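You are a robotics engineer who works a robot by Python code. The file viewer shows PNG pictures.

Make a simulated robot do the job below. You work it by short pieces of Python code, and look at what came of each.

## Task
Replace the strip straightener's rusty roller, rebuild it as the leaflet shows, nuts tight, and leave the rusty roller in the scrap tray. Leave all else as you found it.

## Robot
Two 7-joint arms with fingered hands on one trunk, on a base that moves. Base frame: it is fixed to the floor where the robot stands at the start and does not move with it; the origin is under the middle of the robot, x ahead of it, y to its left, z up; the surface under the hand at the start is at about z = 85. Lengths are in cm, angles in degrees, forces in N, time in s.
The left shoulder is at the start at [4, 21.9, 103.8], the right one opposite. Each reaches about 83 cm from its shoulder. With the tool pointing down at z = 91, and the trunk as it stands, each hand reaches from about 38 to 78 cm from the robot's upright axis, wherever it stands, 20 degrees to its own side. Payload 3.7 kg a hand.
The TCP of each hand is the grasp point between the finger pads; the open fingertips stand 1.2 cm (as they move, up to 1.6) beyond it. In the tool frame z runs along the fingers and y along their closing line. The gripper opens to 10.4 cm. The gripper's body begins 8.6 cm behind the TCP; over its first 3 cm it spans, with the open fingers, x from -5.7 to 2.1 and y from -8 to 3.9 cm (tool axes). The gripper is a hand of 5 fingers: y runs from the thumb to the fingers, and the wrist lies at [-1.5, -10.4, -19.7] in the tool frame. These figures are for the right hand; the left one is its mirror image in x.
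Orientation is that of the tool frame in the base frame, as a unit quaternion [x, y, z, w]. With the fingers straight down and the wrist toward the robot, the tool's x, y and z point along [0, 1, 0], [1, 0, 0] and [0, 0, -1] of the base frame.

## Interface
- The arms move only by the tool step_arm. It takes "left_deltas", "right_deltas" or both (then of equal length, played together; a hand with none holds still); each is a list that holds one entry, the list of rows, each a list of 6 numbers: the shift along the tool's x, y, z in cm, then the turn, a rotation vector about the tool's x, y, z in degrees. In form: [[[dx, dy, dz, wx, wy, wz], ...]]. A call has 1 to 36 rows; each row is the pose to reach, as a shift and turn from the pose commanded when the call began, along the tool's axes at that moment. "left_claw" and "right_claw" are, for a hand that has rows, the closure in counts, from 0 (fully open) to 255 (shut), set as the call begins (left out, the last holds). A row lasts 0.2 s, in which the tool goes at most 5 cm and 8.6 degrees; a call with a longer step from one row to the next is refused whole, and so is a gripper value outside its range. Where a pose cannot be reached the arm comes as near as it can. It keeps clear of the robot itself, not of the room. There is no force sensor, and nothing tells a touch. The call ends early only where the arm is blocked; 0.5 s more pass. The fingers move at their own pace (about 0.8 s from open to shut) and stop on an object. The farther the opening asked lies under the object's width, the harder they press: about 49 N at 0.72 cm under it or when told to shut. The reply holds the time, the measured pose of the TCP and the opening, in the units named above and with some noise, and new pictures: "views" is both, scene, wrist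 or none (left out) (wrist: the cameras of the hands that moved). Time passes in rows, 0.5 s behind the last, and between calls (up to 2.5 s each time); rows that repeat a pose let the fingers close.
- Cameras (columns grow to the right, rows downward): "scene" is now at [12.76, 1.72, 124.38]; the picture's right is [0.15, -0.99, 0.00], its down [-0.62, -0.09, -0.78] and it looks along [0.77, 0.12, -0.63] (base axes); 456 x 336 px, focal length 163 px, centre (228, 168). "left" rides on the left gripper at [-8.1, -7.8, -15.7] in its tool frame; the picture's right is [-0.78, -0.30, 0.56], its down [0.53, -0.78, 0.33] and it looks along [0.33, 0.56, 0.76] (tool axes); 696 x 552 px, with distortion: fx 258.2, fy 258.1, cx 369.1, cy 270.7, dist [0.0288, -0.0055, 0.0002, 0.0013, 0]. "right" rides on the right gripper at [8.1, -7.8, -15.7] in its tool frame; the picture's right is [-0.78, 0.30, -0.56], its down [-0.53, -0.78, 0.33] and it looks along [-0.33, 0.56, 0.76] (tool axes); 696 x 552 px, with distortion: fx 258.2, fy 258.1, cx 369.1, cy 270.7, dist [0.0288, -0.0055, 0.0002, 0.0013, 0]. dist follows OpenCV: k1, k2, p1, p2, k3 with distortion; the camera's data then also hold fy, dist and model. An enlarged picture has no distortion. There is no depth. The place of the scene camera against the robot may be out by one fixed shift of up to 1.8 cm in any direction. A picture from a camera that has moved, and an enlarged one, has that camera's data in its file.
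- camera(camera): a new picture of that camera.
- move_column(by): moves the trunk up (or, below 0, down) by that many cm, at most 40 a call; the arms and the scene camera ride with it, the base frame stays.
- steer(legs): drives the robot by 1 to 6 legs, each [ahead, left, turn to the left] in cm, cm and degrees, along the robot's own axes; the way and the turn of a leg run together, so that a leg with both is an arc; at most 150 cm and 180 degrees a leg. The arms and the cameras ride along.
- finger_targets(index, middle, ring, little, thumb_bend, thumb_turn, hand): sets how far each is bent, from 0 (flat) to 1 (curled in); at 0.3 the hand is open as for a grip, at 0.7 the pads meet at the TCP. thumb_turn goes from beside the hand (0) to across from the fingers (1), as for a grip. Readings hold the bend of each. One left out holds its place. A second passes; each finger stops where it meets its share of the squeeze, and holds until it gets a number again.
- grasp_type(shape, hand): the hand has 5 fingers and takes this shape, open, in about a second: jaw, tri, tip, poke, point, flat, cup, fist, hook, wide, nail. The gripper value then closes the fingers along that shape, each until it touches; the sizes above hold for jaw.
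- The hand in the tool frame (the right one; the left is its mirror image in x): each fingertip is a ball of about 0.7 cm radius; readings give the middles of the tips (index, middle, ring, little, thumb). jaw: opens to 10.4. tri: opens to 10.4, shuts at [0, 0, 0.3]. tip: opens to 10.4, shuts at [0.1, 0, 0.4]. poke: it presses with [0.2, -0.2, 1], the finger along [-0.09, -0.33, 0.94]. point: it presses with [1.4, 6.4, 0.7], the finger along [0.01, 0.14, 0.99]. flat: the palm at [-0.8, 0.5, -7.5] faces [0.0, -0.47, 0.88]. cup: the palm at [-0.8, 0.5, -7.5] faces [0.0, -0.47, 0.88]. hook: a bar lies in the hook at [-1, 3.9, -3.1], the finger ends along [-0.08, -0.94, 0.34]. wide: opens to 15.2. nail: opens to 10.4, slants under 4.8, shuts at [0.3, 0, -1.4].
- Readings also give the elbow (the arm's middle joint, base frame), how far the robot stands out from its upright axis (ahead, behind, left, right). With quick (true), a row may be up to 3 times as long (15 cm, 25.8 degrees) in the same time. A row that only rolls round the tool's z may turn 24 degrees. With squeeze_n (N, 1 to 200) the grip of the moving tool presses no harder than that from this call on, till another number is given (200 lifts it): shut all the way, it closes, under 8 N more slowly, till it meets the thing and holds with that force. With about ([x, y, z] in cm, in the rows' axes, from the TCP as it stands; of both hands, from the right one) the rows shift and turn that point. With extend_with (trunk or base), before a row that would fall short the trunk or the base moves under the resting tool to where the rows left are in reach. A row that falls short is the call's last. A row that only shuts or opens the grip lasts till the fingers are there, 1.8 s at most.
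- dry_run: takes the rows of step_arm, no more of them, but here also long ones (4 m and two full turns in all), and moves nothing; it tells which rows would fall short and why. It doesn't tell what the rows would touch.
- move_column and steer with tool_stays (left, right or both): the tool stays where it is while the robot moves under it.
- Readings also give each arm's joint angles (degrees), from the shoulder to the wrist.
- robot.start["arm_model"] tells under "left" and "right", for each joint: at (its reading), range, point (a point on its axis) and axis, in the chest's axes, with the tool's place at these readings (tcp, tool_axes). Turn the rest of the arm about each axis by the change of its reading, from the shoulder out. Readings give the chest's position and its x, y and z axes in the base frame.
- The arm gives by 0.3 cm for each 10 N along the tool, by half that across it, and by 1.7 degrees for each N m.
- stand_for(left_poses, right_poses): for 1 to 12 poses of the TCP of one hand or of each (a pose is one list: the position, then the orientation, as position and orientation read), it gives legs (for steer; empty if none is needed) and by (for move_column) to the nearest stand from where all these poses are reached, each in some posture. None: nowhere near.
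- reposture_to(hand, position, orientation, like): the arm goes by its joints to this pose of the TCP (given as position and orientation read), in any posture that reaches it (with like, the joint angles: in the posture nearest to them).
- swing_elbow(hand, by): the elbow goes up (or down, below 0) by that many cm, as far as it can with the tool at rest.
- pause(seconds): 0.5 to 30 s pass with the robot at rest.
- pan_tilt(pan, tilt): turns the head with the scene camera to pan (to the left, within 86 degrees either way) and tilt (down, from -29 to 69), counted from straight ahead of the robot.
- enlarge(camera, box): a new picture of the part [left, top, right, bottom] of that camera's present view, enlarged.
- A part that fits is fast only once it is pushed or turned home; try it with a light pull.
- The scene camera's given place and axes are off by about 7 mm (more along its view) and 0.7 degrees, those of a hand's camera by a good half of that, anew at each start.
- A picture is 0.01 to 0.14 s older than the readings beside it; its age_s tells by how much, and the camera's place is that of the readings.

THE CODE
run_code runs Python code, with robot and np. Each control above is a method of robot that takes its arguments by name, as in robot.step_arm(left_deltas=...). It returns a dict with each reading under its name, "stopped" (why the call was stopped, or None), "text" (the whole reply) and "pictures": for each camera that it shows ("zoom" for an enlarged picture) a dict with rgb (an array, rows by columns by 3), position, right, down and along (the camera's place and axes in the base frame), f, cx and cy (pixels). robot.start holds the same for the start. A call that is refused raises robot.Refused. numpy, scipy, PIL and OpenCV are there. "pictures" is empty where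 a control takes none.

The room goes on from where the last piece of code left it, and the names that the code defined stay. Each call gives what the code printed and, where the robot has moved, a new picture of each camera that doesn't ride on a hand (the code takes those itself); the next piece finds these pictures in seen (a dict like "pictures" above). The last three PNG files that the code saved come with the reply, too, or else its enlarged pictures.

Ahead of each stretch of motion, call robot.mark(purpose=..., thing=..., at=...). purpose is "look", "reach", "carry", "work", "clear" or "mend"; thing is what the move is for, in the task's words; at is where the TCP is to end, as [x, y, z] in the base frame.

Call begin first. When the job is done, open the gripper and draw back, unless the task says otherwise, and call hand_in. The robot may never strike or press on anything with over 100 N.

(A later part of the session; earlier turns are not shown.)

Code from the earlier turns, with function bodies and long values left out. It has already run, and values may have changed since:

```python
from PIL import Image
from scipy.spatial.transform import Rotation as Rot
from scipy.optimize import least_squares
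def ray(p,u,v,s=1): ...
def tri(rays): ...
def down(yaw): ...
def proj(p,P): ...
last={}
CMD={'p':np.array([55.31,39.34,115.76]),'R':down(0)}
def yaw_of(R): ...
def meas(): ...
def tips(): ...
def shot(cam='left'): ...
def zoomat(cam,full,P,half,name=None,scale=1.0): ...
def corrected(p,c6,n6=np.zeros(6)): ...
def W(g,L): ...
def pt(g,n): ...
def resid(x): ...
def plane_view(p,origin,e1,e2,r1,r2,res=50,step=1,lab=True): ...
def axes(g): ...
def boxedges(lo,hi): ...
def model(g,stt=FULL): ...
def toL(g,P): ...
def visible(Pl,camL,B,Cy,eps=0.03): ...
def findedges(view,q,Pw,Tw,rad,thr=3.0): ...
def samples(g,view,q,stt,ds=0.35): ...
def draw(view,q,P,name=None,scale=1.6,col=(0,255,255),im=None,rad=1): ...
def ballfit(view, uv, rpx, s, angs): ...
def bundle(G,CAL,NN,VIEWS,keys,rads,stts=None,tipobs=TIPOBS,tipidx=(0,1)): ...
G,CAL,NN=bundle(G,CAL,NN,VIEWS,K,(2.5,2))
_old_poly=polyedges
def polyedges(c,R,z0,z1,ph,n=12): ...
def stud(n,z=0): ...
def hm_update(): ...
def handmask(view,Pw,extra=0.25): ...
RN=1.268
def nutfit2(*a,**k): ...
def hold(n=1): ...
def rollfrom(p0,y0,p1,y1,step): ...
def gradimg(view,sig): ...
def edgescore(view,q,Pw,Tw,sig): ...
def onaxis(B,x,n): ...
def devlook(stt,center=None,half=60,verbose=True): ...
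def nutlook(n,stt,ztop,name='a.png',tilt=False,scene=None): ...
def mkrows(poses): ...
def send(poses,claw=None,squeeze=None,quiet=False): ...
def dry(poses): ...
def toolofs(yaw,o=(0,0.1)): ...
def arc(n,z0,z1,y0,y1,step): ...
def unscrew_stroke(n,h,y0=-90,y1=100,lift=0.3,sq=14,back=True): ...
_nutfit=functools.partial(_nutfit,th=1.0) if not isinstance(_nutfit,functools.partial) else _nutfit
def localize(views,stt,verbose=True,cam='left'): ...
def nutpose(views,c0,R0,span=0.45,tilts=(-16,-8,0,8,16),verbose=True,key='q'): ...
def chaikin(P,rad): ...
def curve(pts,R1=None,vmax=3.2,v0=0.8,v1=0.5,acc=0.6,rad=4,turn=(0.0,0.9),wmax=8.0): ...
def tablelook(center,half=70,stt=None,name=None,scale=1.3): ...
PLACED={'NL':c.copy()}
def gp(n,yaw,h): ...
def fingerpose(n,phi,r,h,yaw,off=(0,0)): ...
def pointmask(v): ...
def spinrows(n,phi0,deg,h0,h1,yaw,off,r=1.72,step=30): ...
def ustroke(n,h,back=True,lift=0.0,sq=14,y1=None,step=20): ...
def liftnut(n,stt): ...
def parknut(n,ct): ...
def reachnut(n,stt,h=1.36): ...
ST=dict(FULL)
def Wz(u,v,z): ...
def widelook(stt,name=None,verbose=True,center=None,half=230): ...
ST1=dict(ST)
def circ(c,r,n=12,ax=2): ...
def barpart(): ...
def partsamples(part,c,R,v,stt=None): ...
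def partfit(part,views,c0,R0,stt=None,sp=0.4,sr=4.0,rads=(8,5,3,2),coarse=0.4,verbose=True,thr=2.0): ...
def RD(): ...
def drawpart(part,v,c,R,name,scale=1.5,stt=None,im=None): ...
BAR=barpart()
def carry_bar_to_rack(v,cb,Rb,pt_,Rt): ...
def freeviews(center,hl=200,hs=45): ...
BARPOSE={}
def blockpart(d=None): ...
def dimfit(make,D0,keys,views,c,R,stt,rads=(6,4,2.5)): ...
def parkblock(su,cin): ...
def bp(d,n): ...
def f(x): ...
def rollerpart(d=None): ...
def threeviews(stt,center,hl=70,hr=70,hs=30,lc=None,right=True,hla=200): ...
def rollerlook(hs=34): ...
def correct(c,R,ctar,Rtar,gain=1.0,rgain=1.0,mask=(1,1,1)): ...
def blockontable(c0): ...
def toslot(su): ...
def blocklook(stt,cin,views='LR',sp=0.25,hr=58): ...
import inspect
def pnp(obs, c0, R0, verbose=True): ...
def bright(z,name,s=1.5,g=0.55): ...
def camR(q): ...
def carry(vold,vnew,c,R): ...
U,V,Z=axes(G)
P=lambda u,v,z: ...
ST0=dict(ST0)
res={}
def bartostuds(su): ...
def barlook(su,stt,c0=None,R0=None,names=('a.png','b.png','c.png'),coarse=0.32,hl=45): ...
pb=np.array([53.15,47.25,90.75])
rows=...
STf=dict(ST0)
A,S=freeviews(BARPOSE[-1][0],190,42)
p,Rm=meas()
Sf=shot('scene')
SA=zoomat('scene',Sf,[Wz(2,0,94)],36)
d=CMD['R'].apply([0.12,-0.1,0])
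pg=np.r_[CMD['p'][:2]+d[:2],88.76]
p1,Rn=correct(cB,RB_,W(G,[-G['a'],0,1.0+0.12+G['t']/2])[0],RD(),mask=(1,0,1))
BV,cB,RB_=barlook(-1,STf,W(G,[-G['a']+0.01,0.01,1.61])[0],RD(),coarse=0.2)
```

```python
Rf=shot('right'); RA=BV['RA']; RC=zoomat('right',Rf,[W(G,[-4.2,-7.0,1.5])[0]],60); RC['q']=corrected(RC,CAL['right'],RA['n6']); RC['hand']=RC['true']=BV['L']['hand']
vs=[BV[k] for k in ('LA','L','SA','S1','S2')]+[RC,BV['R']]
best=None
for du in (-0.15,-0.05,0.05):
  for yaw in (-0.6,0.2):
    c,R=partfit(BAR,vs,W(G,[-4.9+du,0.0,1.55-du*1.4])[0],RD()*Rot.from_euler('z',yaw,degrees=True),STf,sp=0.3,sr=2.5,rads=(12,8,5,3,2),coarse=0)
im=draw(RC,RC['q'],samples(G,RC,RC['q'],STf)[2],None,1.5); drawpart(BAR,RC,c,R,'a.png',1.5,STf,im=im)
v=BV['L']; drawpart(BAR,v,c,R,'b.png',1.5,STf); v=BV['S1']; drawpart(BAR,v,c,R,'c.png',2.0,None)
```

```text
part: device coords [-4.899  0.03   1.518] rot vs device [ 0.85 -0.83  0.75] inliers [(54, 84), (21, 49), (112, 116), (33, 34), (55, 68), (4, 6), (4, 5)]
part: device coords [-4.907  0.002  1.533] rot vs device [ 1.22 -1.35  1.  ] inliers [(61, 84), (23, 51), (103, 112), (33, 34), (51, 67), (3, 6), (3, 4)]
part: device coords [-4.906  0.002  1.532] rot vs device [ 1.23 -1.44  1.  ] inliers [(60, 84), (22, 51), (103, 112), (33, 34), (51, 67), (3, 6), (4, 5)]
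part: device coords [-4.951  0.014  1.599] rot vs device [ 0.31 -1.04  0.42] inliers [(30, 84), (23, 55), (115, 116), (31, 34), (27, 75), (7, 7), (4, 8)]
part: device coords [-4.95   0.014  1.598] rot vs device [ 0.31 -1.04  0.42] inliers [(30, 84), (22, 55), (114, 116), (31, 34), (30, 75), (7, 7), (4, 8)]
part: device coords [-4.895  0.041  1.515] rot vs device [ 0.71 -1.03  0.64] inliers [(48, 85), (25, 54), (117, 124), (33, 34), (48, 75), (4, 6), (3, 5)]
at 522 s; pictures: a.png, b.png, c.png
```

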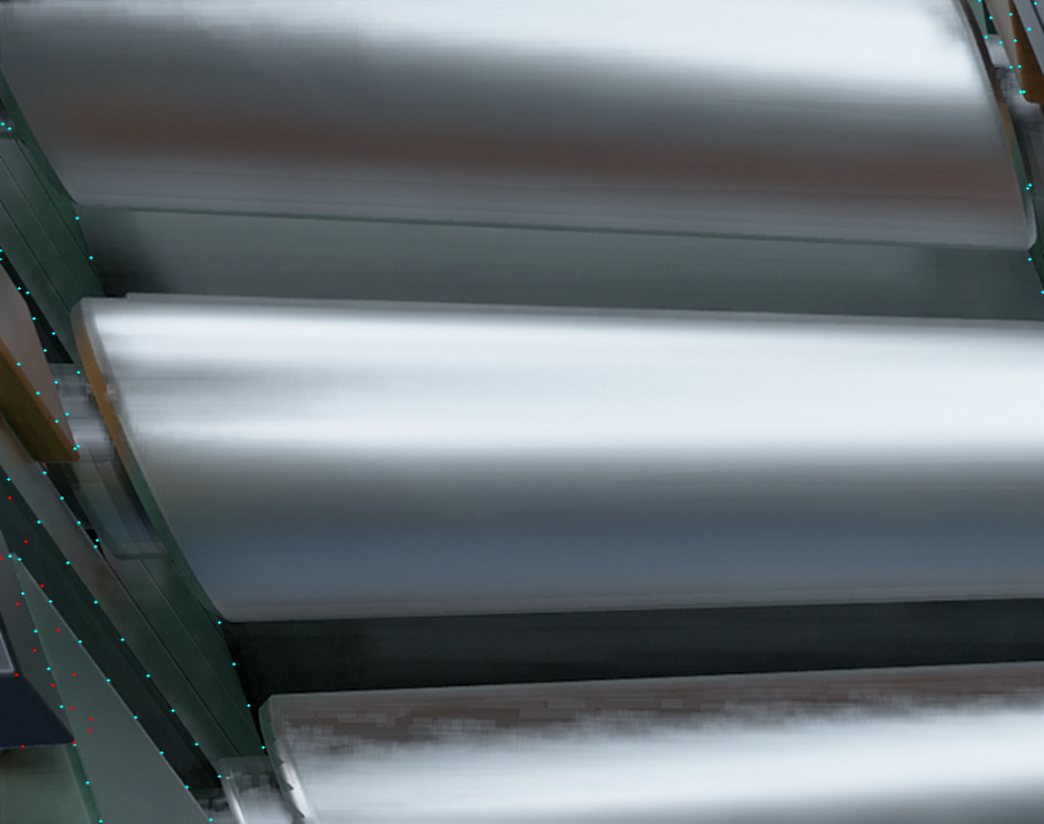

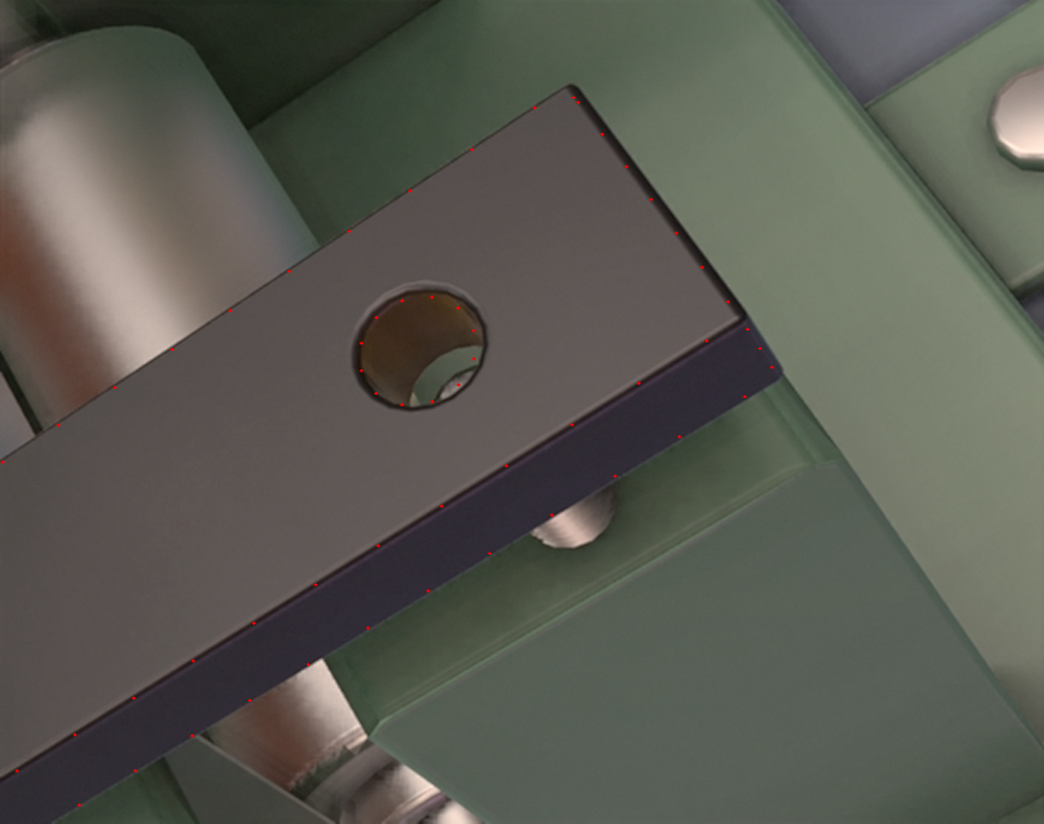

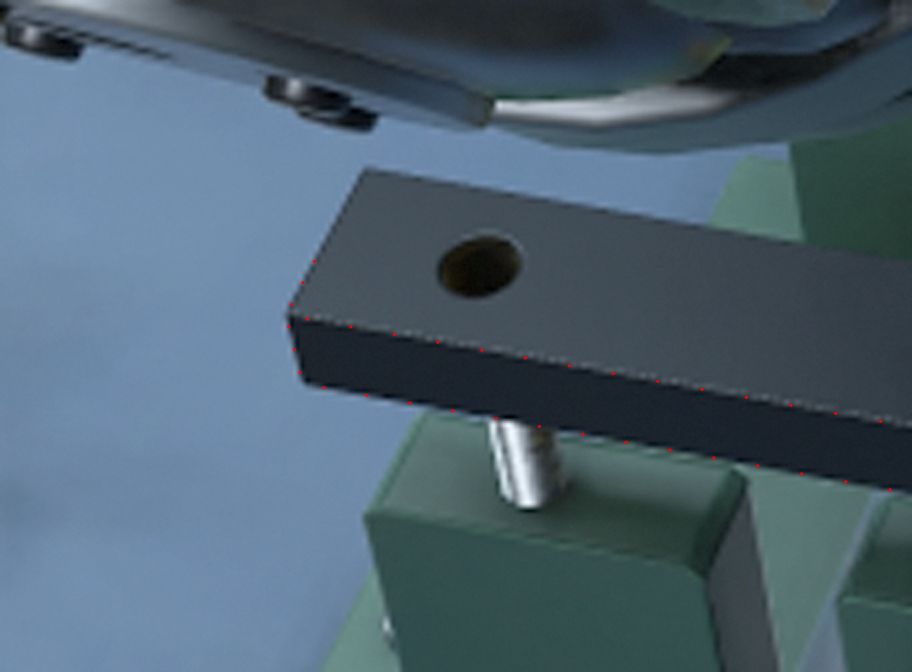

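```python
w_,l_,t_=G['w'],G['l'],G['t']/2
Lf=shot(); LE=zoomat('left',Lf,[W(G,[-5.3,8.5,1.5])[0]],30); LE['q']=corrected(LE,CAL['left'],BV['L']['n6']); bright(LE,'a.png',1.5,0.7)
obs=[(RC,1.5,(w_,-l_,t_),(15,670)),(RC,1.5,(w_,-l_,-t_),(74,741)),(BV['L'],1.5,(w_,-l_,t_),(573,84)),(BV['L'],1.5,(-w_,-l_,t_),(745,318)),(BV['L'],1.5,(-w_,-l_,-t_),(783,372)),(BV['L'],1.5,(0,-7.5,t_),(421,346)),
(BV['S1'],2,(w_,l_,t_),(365,169)),(BV['S1'],2,(-w_,l_,t_),(288,314)),(BV['S1'],2,(-w_,l_,-t_),(304,383)),(BV['S1'],2,(0,7.5,t_),(480,265))]
c,R=pnp(obs,cB,RD())
for sv in (1,-1): print('hole',sv,(toL(G,c+R.apply([0,sv*7.5,-t_]))[0]-[-G['a'],sv*7.5,0]).round(3))
X,e=tri([ray(RC['q'],15,670,1.5),ray(BV['L']['q'],573,84,1.5)]); print(toL(G,X),e)
LE['hand']=LE['true']=BV['L']['true']; P_=np.array([[a*w_,l_,b*t_] for a in (-1,1) for b in (-1,1)]); draw(LE,LE['q'],c+R.apply(P_),'a.png',1.5,col=(255,0,0),rad=3)
bright(BV['S2'],'b.png',2,0.7)
```

```text
pnp device [-4.953  0.005  1.606] rot [ 0.33 -0.3   0.45] res [3.  2.8 1.  1.7 3.1 1.9 1.2 0.6 0.3 1.5]
hole 1 [-0.11   0.007  1.175]
hole -1 [0.009 0.008 1.09 ]
[[-4.016 -8.982  2.025]] [0.01, 0.01]
at 522 s; pictures: a.png, b.png
```

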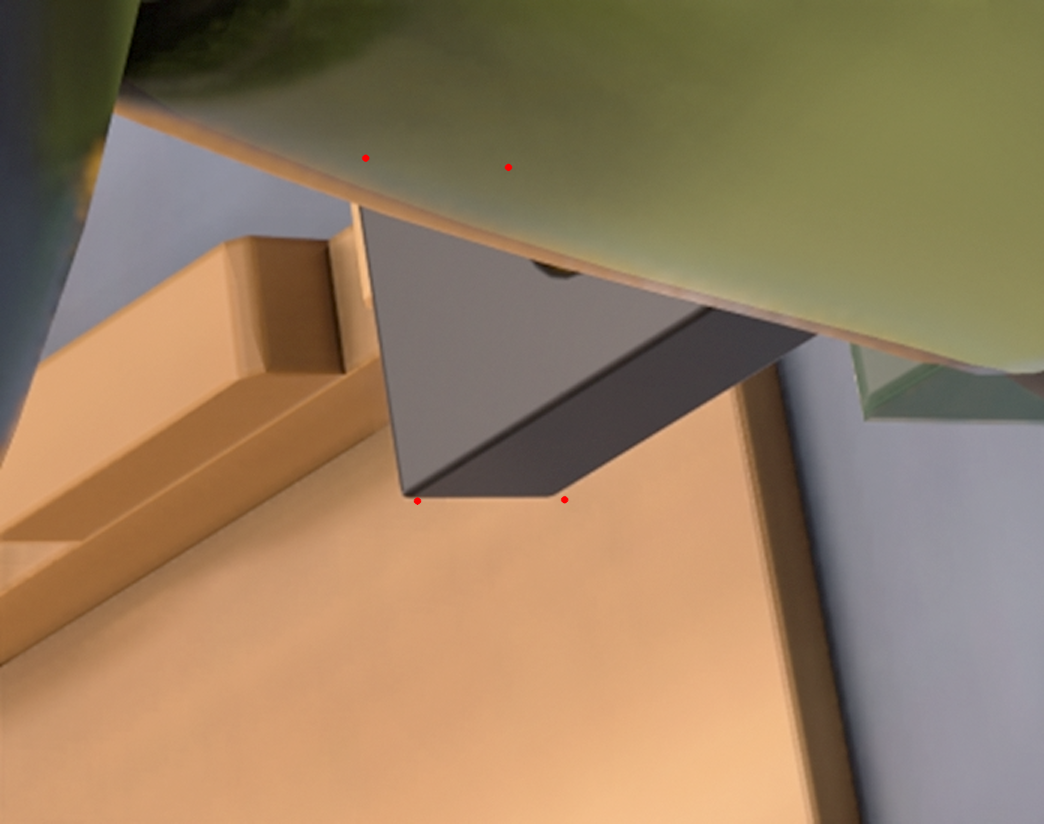

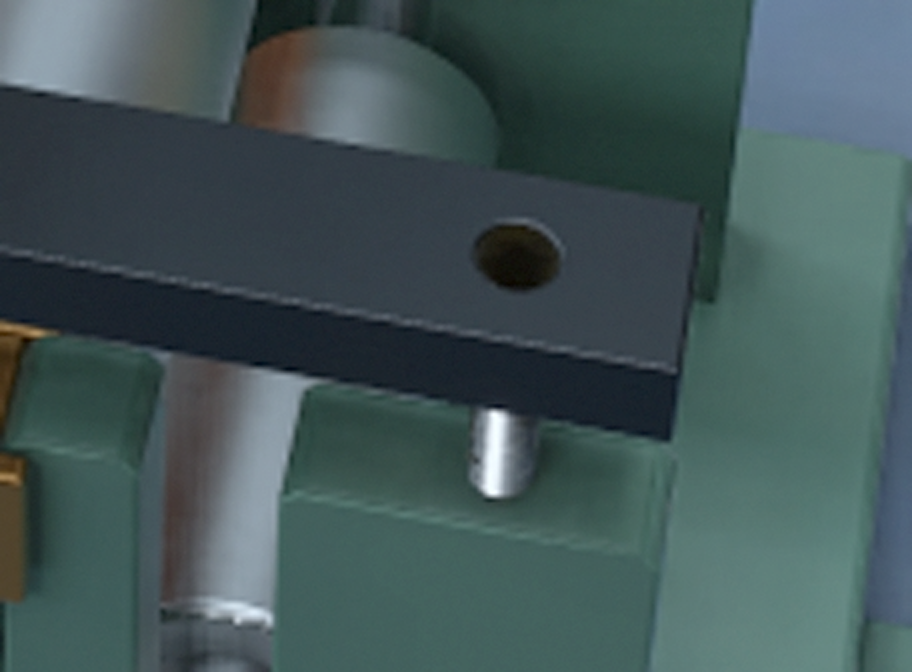

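```python
obs+=[(LE,1.5,(-w_,l_,t_),(403,495)),(LE,1.5,(-w_,l_,-t_),(553,497)),(BV['S2'],2,(w_,-l_,t_),(699,206)),(BV['S2'],2,(-w_,-l_,t_),(677,371)),(BV['S2'],2,(-w_,-l_,-t_),(670,440)),(BV['S2'],2,(0,-7.5,t_),(518,255))]
c,R=pnp(obs,cB,RD())
for sv in (1,-1): print('hole',sv,(toL(G,c+R.apply([0,sv*7.5,-t_]))[0]-[-G['a'],sv*7.5,0]).round(3))
HANDP=BV['L']['true'][0]
p1,Rn=correct(c,R,W(G,[-G['a'],0,toL(G,c)[0,2]-0.02])[0],RD(),mask=(0.6,0,1)); print(p1-CMD['p'],yaw_of(Rn))
assert np.linalg.norm(p1-CMD['p'])<0.2
send([(p1-[0,0,d],Rn) for d in (0.0,0.12,0.28,0.48,0.72,0.95,0.95)]); print(tips()[[0,1,4]].tolist())
BV,cB,RB_=barlook(-1,STf,W(G,[-G['a']+.01,0,0.65])[0],RD(),coarse=0.2)
```

```text
pnp device [-4.945  0.014  1.619] rot [0.53 0.32 0.39] res [3.8 2.2 0.8 0.6 4.4 2.7 3.3 3.4 2.5 2.1 2.6 0.9 3.7 2.7 1.1 0.7]
hole 1 [-0.099  0.018  1.214]
hole -1 [0.003 0.019 1.077]
[ 0.045 -0.014 -0.02 ] -5.207695911235892
t=523.9 cmd [50.14 13.61 97.05] yaw -5.2 | meas-cmd [-0.07  0.17 -0.15] [0.17 0.28 0.27] | open 1.2 | q [116, 37, -110, 130, 65, -74, 92] chest z 113.62
[[-0.87, 1.31, 0.38], [0.68, 1.22, 0.37], [0.09, -1.47, 0.32]]
true TCP [50.13 13.88 97.  ] true-cmd [-0.01  0.27 -0.06] [0.13 0.41 0.23] inliers 289 of 375
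quality {'LA': (289, 375), 'SA': (379, 551), 'RA': (221, 342)}
part: device coords [-4.793  0.03   0.619] rot vs device [ 0.89 -1.2   0.22] inliers [(62, 82), (29, 51), (112, 122), (27, 32), (57, 72)]
hole 1 bottom, off the stud: [0.086 0.036 0.262]
hole -1 bottom, off the stud: [0.146 0.038 0.03 ]
in tool [-0.215 -0.115  0.382]
at 524 s; pictures: scene, a.png, b.png, c.png
```

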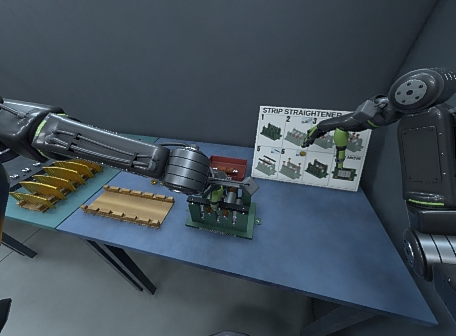

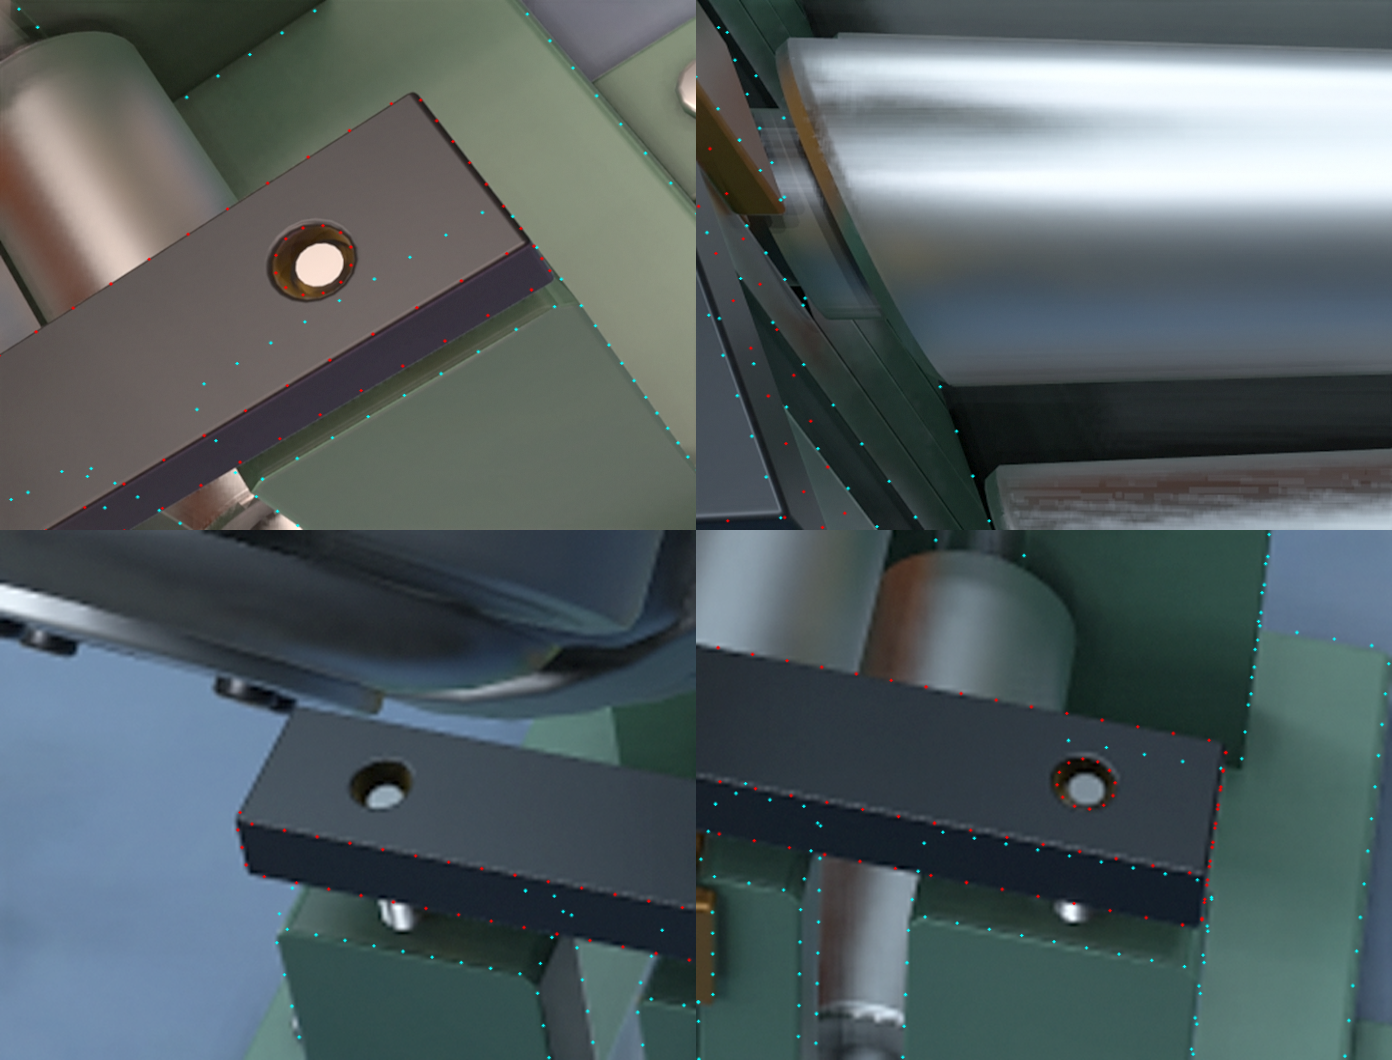

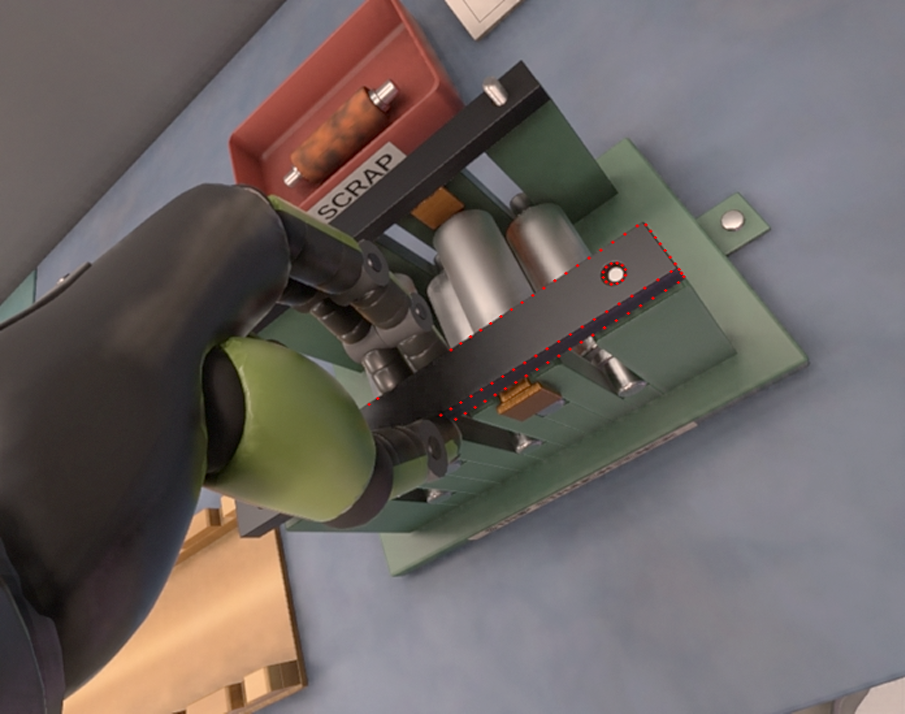

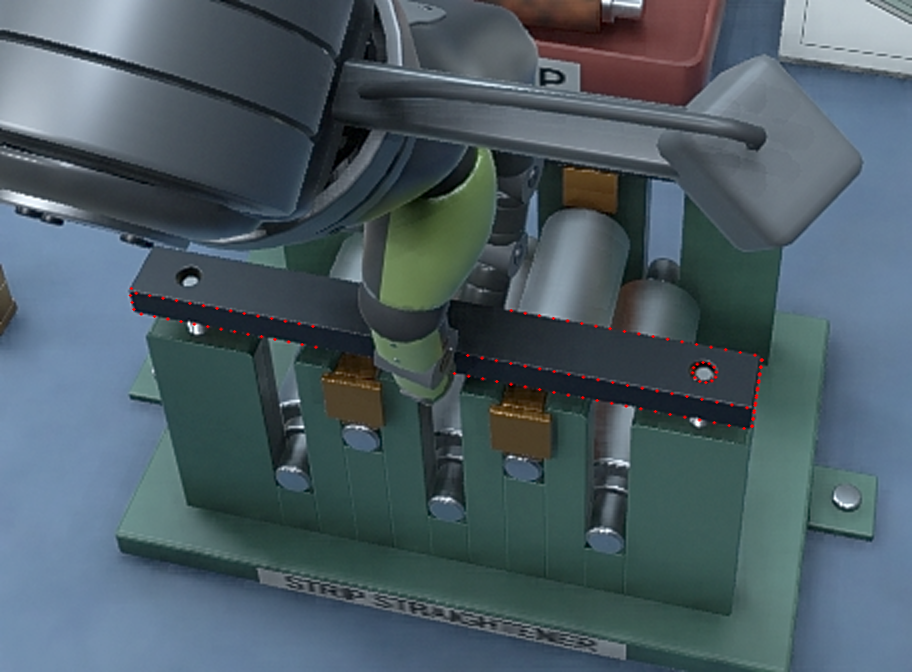

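```python
print(toolofs(0))
p1=CMD['p']-0.04*U-0.08*V; Rn=CMD['R']
send([(p1-[0,0,d],Rn) for d in (0.25,0.55,0.85,1.06)],quiet=True)
robot.mark(purpose='clear',thing='near bar',at=[float(v) for v in CMD['p']+[0,0,5]])
send(hold(1),claw=172)
pn=PLACED['FL']+toolofs(0)+[0.1,0.05,0]; pn[2]=88.3
robot.mark(purpose='reach',thing='nut',at=[float(pn[0]),float(pn[1]),86.4])
rows=curve([CMD['p']+[0,0,6.5],np.array([59,29,101.5]),pn+[0,0,8],pn],down(0),rad=[3,6,5],vmax=3.2,v0=0.6,v1=0.4,acc=0.55); print(dry(rows),len(rows))
k=5; send(rows[:k],quiet=True) if False else None
send(rows+rows[-1:],claw=150); print(tips()[[0,1,4]])
CUR=ST
Sf=shot('scene'); SA=zoomat('scene',Sf,[Wz(0,0,94)],36); localize([SA],ST,False,'scene'); print(SA['qual']); draw(SA,SA['q'],samples(G,SA,SA['q'],ST)[2],'b.png',2.2)
A,S=freeviews(PLACED['FL'],60,20); bright(A,'a.png',1.3,0.8)
```

```text
[0.1 0.  0. ]
t=526.3 cmd [50.1  13.54 95.99] yaw -5.2 | meas-cmd [-0.04 -0.03 -0.01] [0.17 0.28 0.27] | open 3.49 | q [114, 37, -111, 130, 63, -74, 94] chest z 113.62
every row is in reach 20
t=531.3 cmd [66.25 44.87 88.3 ] yaw -0.0 | meas-cmd [-0.04 -0.04 -0.14] [ 0.    0.16 -0.16] | open 4.34 | q [101, 62, -116, 83, 80, -40, 28] chest z 113.88
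[[-0.86  2.81  0.37]
 [ 0.77  2.9   0.46]
 [-0.03 -2.87  0.31]]
(439, 573)
at 531 s; pictures: scene, b.png, a.png
```

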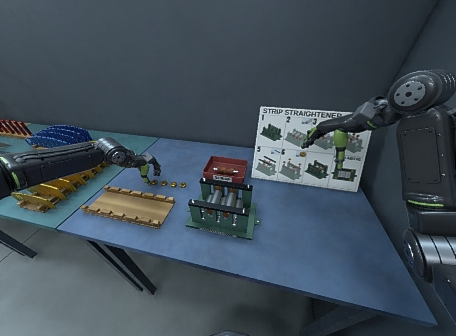

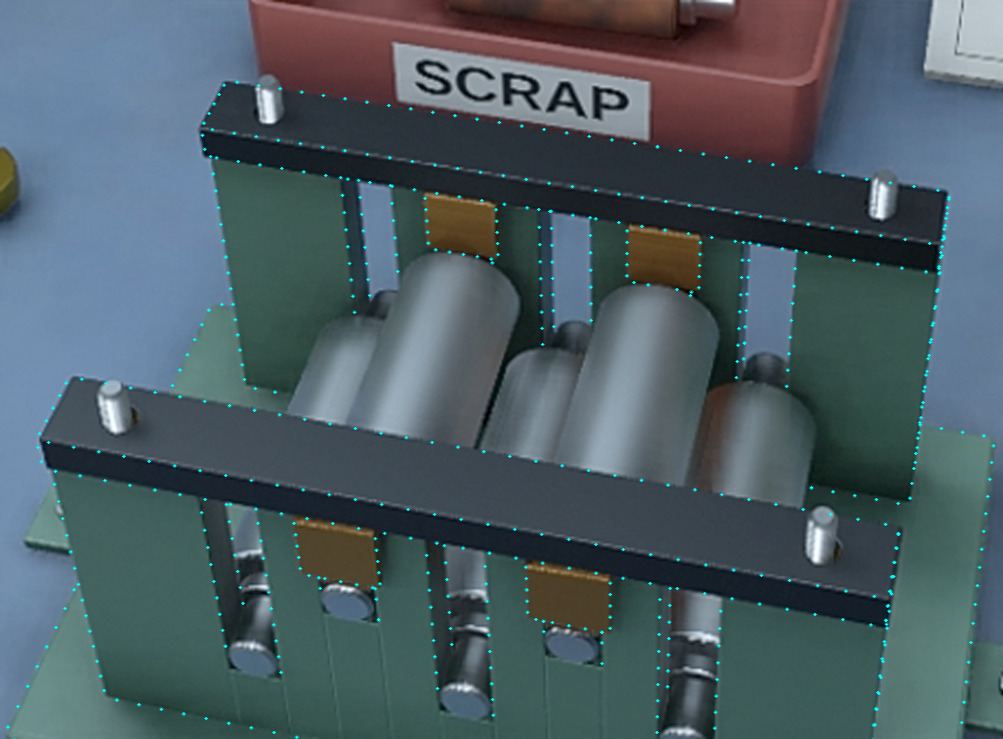

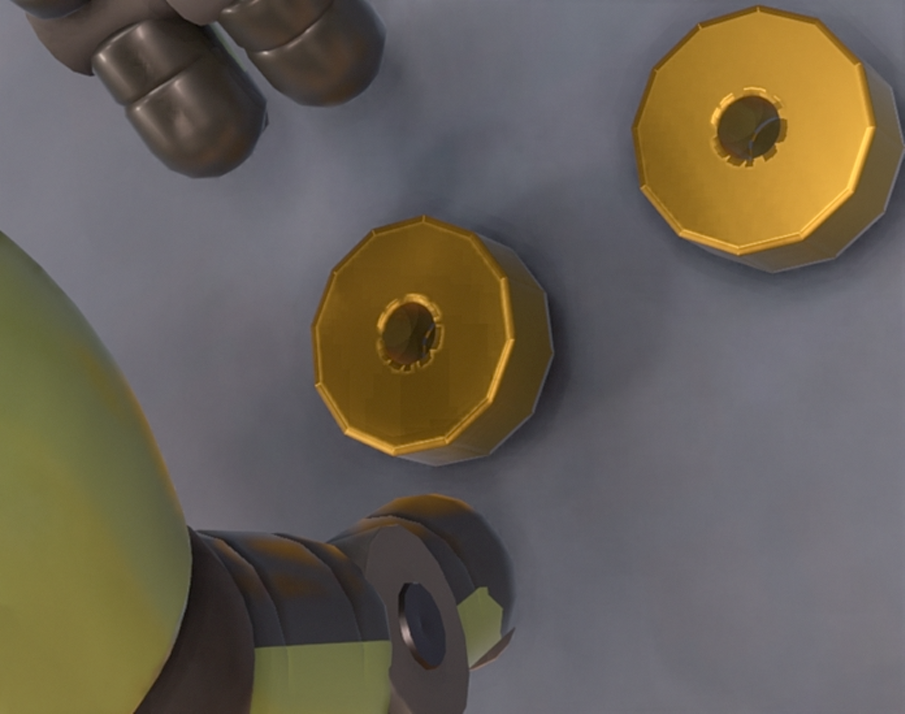

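```python
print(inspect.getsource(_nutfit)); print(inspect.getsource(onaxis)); print(RN)
def nutontable(n):
    A,S=freeviews(PLACED[n],60,20)
    c,ax,Pw,x=nutpose([A],PLACED[n],Rot.identity(),span=0.5,tilts=(0,))
    o=A['q']['position']; c=o+(c-o)*(85.99-o[2])/(c[2]-o[2]); p,Rm=meas(); ct=Rm.inv().apply(c-p); print('nut in tool',ct.round(3),'phase',round(x[3]%30,1)); draw(A,A['q'],Pw,'a.png',1.1,col=(255,0,0)); return ct,x[3]%30
ct,ph=nutontable('FL')
```

```text
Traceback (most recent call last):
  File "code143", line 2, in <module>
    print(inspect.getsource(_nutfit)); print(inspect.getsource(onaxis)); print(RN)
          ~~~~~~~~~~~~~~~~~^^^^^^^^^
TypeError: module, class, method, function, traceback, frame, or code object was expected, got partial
at 531 s; pictures: none, as the robot has not moved
```

```python
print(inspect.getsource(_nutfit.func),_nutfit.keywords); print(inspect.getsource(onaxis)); print(RN)
def nutontable(n):
    A,S=freeviews(PLACED[n],60,20)
    c,ax,Pw,x=nutpose([A],PLACED[n],Rot.identity(),span=0.5,tilts=(0,))
    o=A['q']['position']; c=o+(c-o)*(85.99-o[2])/(c[2]-o[2]); p,Rm=meas(); ct=Rm.inv().apply(c-p); print('nut in tool',ct.round(3),'phase',round(x[3]%30,1)); draw(A,A['q'],Pw,'a.png',1.1,col=(255,0,0)); return ct,x[3]%30
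ct,ph=nutontable('FL')
```

```text
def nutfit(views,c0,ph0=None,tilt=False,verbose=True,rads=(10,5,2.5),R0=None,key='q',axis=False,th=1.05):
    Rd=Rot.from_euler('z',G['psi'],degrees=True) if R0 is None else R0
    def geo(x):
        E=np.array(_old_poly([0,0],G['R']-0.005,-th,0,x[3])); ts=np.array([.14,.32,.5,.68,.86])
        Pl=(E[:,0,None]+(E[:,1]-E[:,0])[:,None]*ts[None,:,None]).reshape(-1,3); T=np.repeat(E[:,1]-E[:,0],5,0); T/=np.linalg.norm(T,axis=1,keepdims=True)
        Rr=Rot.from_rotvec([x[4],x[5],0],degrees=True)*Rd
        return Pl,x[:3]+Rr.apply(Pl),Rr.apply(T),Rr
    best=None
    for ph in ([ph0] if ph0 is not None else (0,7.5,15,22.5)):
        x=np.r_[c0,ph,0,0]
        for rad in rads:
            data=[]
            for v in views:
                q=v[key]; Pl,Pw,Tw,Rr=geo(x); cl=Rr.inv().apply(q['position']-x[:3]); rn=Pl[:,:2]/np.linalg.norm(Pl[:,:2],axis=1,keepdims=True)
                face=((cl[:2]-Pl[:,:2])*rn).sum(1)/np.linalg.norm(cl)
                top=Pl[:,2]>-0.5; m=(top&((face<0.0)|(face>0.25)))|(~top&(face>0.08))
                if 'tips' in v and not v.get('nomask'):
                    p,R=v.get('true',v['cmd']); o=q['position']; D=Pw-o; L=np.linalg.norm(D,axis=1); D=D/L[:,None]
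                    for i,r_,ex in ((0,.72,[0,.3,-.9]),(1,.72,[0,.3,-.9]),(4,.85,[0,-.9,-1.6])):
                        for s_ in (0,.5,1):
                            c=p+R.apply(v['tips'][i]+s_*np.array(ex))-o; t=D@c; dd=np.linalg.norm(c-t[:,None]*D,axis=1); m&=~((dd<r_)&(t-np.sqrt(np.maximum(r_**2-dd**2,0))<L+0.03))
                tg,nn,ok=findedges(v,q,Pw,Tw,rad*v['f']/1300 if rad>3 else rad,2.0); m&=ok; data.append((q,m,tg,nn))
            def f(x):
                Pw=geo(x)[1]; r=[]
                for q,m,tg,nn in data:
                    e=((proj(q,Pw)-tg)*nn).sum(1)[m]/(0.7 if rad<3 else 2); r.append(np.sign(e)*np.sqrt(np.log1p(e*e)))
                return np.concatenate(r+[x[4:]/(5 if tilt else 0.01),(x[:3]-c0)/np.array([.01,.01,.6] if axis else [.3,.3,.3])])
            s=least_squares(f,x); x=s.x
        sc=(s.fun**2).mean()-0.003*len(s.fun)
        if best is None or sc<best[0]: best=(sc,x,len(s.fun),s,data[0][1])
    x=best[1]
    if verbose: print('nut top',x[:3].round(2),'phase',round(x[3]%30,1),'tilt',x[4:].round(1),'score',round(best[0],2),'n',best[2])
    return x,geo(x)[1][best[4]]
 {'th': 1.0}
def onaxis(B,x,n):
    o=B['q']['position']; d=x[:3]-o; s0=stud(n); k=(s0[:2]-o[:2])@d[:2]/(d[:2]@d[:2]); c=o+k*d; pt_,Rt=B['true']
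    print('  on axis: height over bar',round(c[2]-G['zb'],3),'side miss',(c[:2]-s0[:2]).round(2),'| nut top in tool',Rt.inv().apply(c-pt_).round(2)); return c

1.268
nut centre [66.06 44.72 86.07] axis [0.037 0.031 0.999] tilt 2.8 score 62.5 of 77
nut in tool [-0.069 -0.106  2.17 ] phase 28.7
at 531 s; pictures: a.png
```

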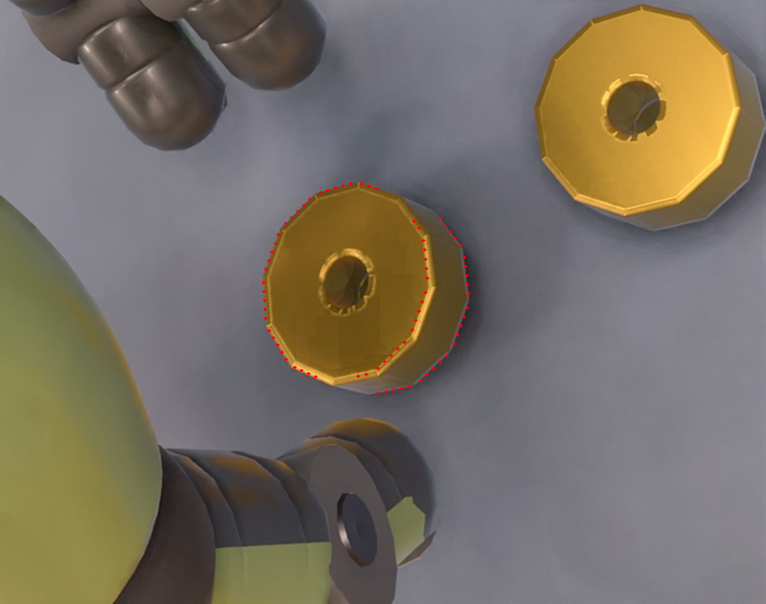

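```python
def picknut(n,ct,sq=12):
    d=CMD['R'].apply([ct[0]+0.02,ct[1]+0.1,0]); pg=np.r_[CMD['p'][:2]+d[:2],86.38]
    robot.mark(purpose='reach',thing='nut',at=[float(v) for v in pg])
    send([(pg+[0,0,1.1],CMD['R']),(pg+[0,0,0.4],CMD['R']),(pg,CMD['R'])],quiet=True)
    send(hold(1),claw=255,squeeze=sq); print(tips()[[0,1,4]].tolist())
    assert 1.4<last['left_opening']<2.7
def nuttostud(n,yaw):
    above=gp(n,yaw,2.3+0.35)+[0.1,0.1,-0.03]; p0=CMD['p']
    robot.mark(purpose='carry',thing='nut',at=[float(v) for v in above-[0,0,0.9]])
    rows=curve([p0+[0,0,14.5],above+[0,0.5,3.6],above],down(yaw),rad=[6,2.5],vmax=3,v0=0.5,v1=0.35,acc=0.5,turn=(0.12,0.85)); t=dry(rows); assert t.startswith('every'),t
    send(rows+rows[-1:]*2); print(tips()[[0,1,4]].tolist())
def heldnut(n,stt,c0=None,span=0.4,tilts=(-6,0,6),useR=True):
    cen=stud(n,1.9)
    Lf=shot(); A=zoomat('left',Lf,[W(G,[0,0,-2])[0]*0.6+0.4*stud(n,0)],170); B=zoomat('left',Lf,[cen],42); A['stt']=B['stt']=stt; hand=localize([A,B],stt); out=dict(LA=A,L=B)
    Sf=shot('scene'); SA=zoomat('scene',Sf,[Wz(0,0,93)],45); SB=zoomat('scene',Sf,[cen],11); SA['cmd']=SB['cmd']=hand; localize([SA,SB],stt,False,'scene'); out.update(S=SB,SA=SA)
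    if useR and n[0]=='F':
        Rf=shot('right'); RA=zoomat('right',Rf,[Wz(2,0,93)],130); RB=zoomat('right',Rf,[cen],32); RA['cmd']=RB['cmd']=hand
        try: localize([RA,RB],stt,False,'right'); out.update(R=RB,RA=RA)
        except Exception as e: print('right camera covered')
    print('quality',{k:v['qual'] for k,v in out.items() if k.endswith('A')})
    for v in out.values(): v['hand']=v['true']=hand
    if c0 is None: c0=hand[0]+hand[1].apply([0,-0.1,0.35])
    vs=[out[k] for k in ('L','S','R') if k in out]
    c,ax,Pw,x=nutpose(vs,c0,RD(),span=span,tilts=tilts)
    showheld(n,stt,out,x); return out,c,ax,x
def nutpts(x):
    E=np.array(_old_poly([0,0],RN,-0.5,0.5,x[3])); ts=np.array([0,.25,.5,.75]); Pl=(E[:,0,None]+(E[:,1]-E[:,0])[:,None]*ts[None,:,None]).reshape(-1,3)
    a=np.linspace(0,2*np.pi,20,endpoint=False); Pl=np.vstack([Pl,np.c_[0.36*np.cos(a),0.36*np.sin(a),0.5+0*a]])
    return x[:3]+(RD()*Rot.from_rotvec([x[4],x[5],0],degrees=True)).apply(Pl)
def showheld(n,stt,out,x,name='a.png'):
    c=x[:3]; ax=(RD()*Rot.from_rotvec([x[4],x[5],0],degrees=True)).apply([0,0,1]); hand=out['L']['true']; s=toL(G,stud(n,0))[0]
    print('ring centre off the stud',(toL(G,c)[0]-s).round(3),'hub mouth',(toL(G,c-0.89*ax)[0]-s).round(3),'tilt about u,v',x[4:].round(1),'phase',round(x[3]%30,1),'in tool',hand[1].inv().apply(c-hand[0]).round(2))
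    a=np.linspace(0,2*np.pi,16,endpoint=False); SP=stud(n,1.0)+np.c_[0.22*np.cos(a),0.22*np.sin(a),0*a]; ims=[]
    for k,sc in (('L',1.0),('S',1.527),('R',1.0)):
        if k in out:
            v=out[k]; im=draw(v,v['q'],samples(G,v,v['q'],stt)[2],None,sc); im=draw(v,v['q'],nutpts(x),None,sc,col=(255,0,0),im=im); im=draw(v,v['q'],SP,None,sc,col=(0,255,0),im=im)
            pad=np.zeros((552,700,3),np.uint8); pad[:im.shape[0],:im.shape[1]]=im[:552,:700]; ims.append(pad)
    im=np.hstack(ims[:2])
    if len(ims)>2: im=np.vstack([im,np.hstack([ims[2],0*ims[2]])])
    Image.fromarray(im).save(name)
picknut('FL',ct)
nuttostud('FL',100)
NV,cN,axN,xN=heldnut('FL',ST)
```

```text
t=533.7 cmd [66.25 44.82 86.38] yaw -0.0 | meas-cmd [-0.26 -0.05 -0.07] [-0.08  0.24 -0.16] | open 2.09 | q [98, 62, -117, 83, 78, -37, 30] chest z 113.88
[[-0.91, 1.49, 0.36], [0.95, 1.74, 0.45], [-0.05, -1.85, 0.37]]
t=539.1 cmd [60.27 20.66 98.61] yaw 100.0 | meas-cmd [-0.03 -0.02 -0.11] [ 0.11  0.01 -0.13] | open 1.82 | q [114, 12, -121, 75, 103, -106, 151] chest z 113.73
[[-0.88, 1.37, 0.28], [0.95, 1.73, 0.5], [-0.05, -1.57, 0.3]]
true TCP [60.25 20.54 98.63] true-cmd [-0.01 -0.11  0.02] [ 0.1   0.13 -0.07] inliers 314 of 397
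quality {'LA': (314, 397), 'SA': (564, 679), 'RA': (196, 315)}
nut centre [59.88 20.53 98.3 ] axis [-0.056  0.007  0.998] tilt 3.2 score 58.4 of 137
ring centre off the stud [-0.305  0.048  2.31 ] hub mouth [-0.255  0.045  1.421] tilt about u,v [-0.2 -3.2] phase 15.6 in tool [0.37 0.05 0.33]
at 539 s; pictures: scene, a.png
```

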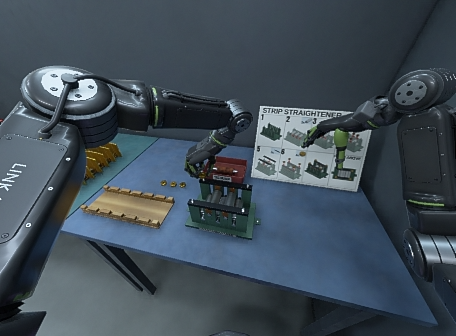

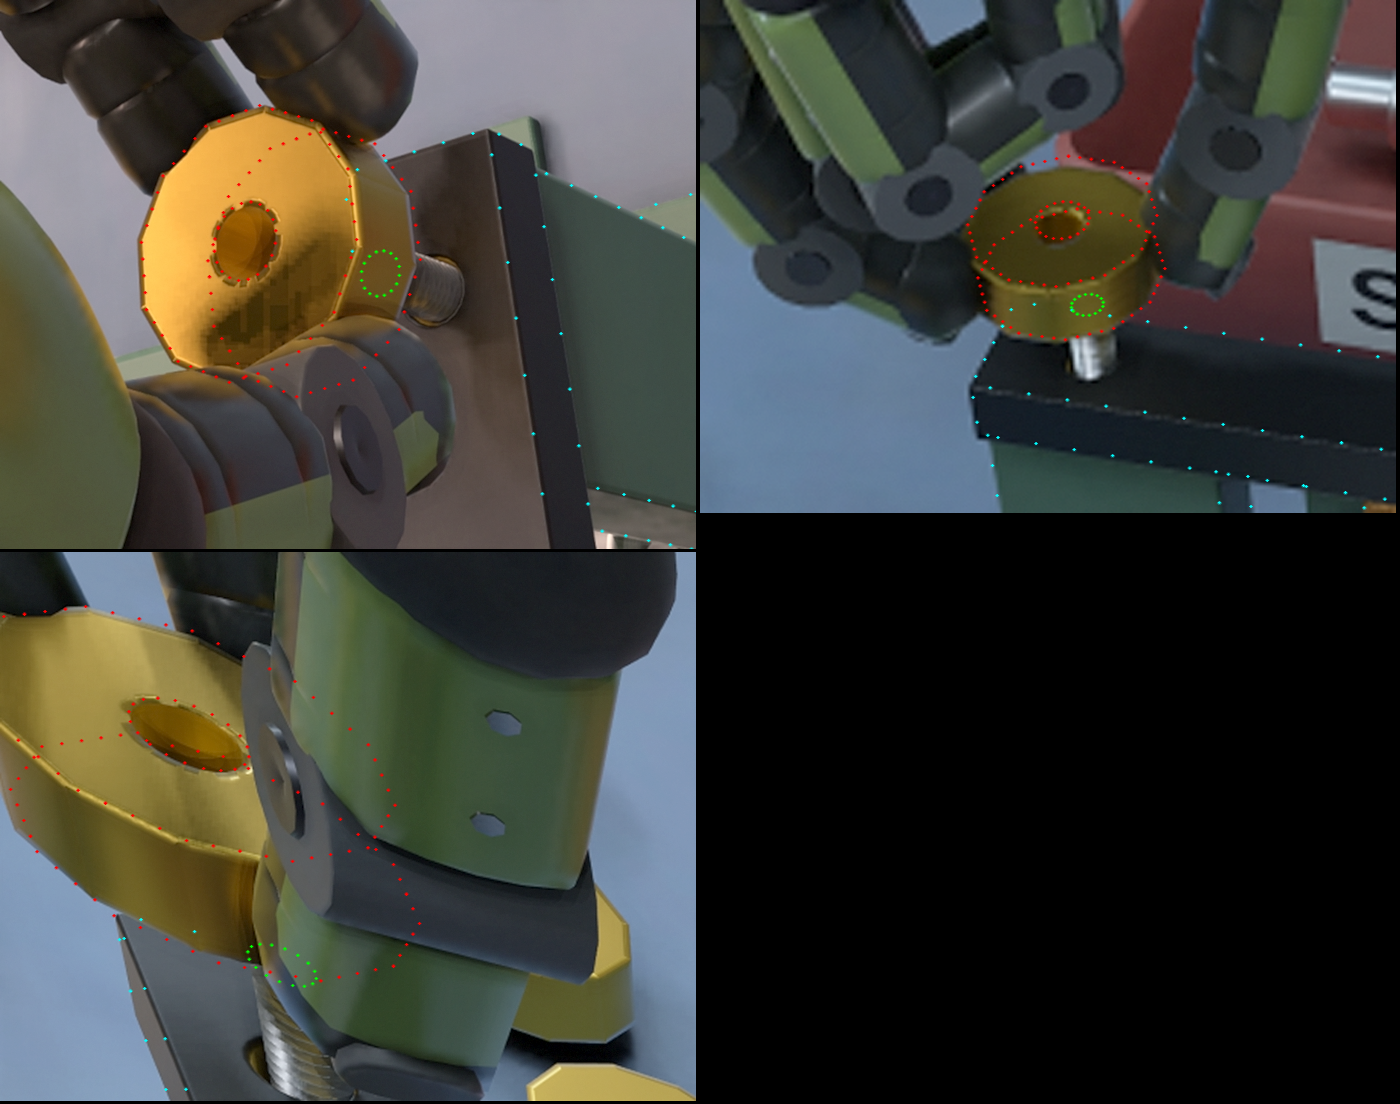

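```python
def nutrefine(out,ctop,ph0=None,verbose=True,tl=(-6,0,6),sp=0.05):
    vs=[out[k] for k in ('L','S','R') if k in out]
    def geo(x):
        E=np.array(_old_poly([0,0],RN,-0.5,0.5,x[3])); ts=np.array([.14,.32,.5,.68,.86])
        Pl=(E[:,0,None]+(E[:,1]-E[:,0])[:,None]*ts[None,:,None]).reshape(-1,3); T=np.repeat(E[:,1]-E[:,0],5,0); T/=np.linalg.norm(T,axis=1,keepdims=True)
        Rr=RD()*Rot.from_rotvec([x[4],x[5],0],degrees=True); return Pl,x[:3]+Rr.apply(Pl),Rr.apply(T),Rr
    def vis(v,x):
        q=v['q']; Pl,Pw,Tw,Rr=geo(x); cl=Rr.inv().apply(q['position']-x[:3]); rn=Pl[:,:2]/np.linalg.norm(Pl[:,:2],axis=1,keepdims=True)
        face=((cl[:2]-Pl[:,:2])*rn).sum(1)/np.linalg.norm(cl); top=Pl[:,2]>0; m=(top&((face<0.0)|(face>0.25)))|(~top&(face>0.08))
        p,R=v['true']; o=q['position']; D=Pw-o; L=np.linalg.norm(D,axis=1); D=D/L[:,None]
        for i,r_,ex in ((0,.72,[0,.5,-1.6]),(1,.72,[0,.5,-1.6]),(4,.85,[0,-1.2,-2.4])):
            for s_ in (0,.33,.66,1):
                c=p+R.apply(v['tips'][i]+s_*np.array(ex))-o; t=D@c; dd=np.linalg.norm(c-t[:,None]*D,axis=1); m&=~((dd<r_)&(t-np.sqrt(np.maximum(r_**2-dd**2,0))<L+0.03))
        uv=proj(q,Pw); H,Wd=v['rgb'].shape[:2]; m&=(uv[:,0]>6)&(uv[:,0]<Wd-6)&(uv[:,1]>6)&(uv[:,1]<H-6)
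        return Pw,Tw,m
    res=[]
    for tx in tl:
      for ty in tl:
        for ph in ((0,10,20) if ph0 is None else (ph0,)):
            x=np.r_[0,0,0,ph,tx,ty].astype(float); x[:3]=ctop-0.5*geo(x)[3].apply([0,0,1])
            for rad in (0.09,0.05,0.03):
                data=[]
                for v in vs:
                    Pw,Tw,m=vis(v,x); ppc=v['q']['f']/np.linalg.norm(v['q']['position']-ctop); tg,nn,ok=findedges(v,v['q'],Pw,Tw,max(2.0,rad*ppc),2.0); data.append((v['q'],m&ok,tg,nn,ppc))
                def err(x):
                    Pw=geo(x)[1]; return [((proj(q,Pw)-tg)*nn).sum(1)[m]/ppc for q,m,tg,nn,ppc in data]
                def f(x):
                    e=np.concatenate(err(x))/(0.02 if rad<0.04 else 0.04); return np.r_[np.sign(e)*np.sqrt(np.log1p(e*e)),x[4:]/15,(x[:3]+0.5*geo(x)[3].apply([0,0,1])-ctop)/sp]
                x=least_squares(f,x,max_nfev=12).x
            es=err(x); res.append((sum(np.exp(-0.5*(e/0.02)**2).sum() for e in es),x,[(int((np.abs(e)<0.025).sum()),len(e)) for e in es]))
    res.sort(key=lambda t:-t[0])
    if verbose:
        for sc,x,inl in res[:3]: print(round(sc,1),toL(G,x[:3])[0].round(3),x[3:].round(1),inl)
    return res[0][1]
X,e=tri([ray(NV['L']['q'],246,243),ray(NV['S']['q'],361,226,1.527),ray(NV['R']['q'],187,184)]); print(toL(G,X),e)
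xN=nutrefine(NV,X); showheld('FL',ST,NV,xN)
```

```text
[[4.539 7.556 2.75 ]] [0.01, 0.02, 0.03]
110.0 [4.519 7.593 2.236] [13.7  0.9  0.2] [(51, 51), (54, 67), (17, 21)]
109.7 [4.521 7.592 2.237] [14.1  0.8  0.1] [(51, 51), (54, 67), (17, 23)]
107.7 [4.525 7.59  2.233] [14.6  0.4 -0.1] [(49, 51), (53, 68), (20, 24)]
ring centre off the stud [-0.381  0.093  2.236] hub mouth [-0.384  0.107  1.346] tilt about u,v [0.9 0.2] phase 13.7 in tool [0.43 0.11 0.41]
at 539 s; pictures: a.png
```

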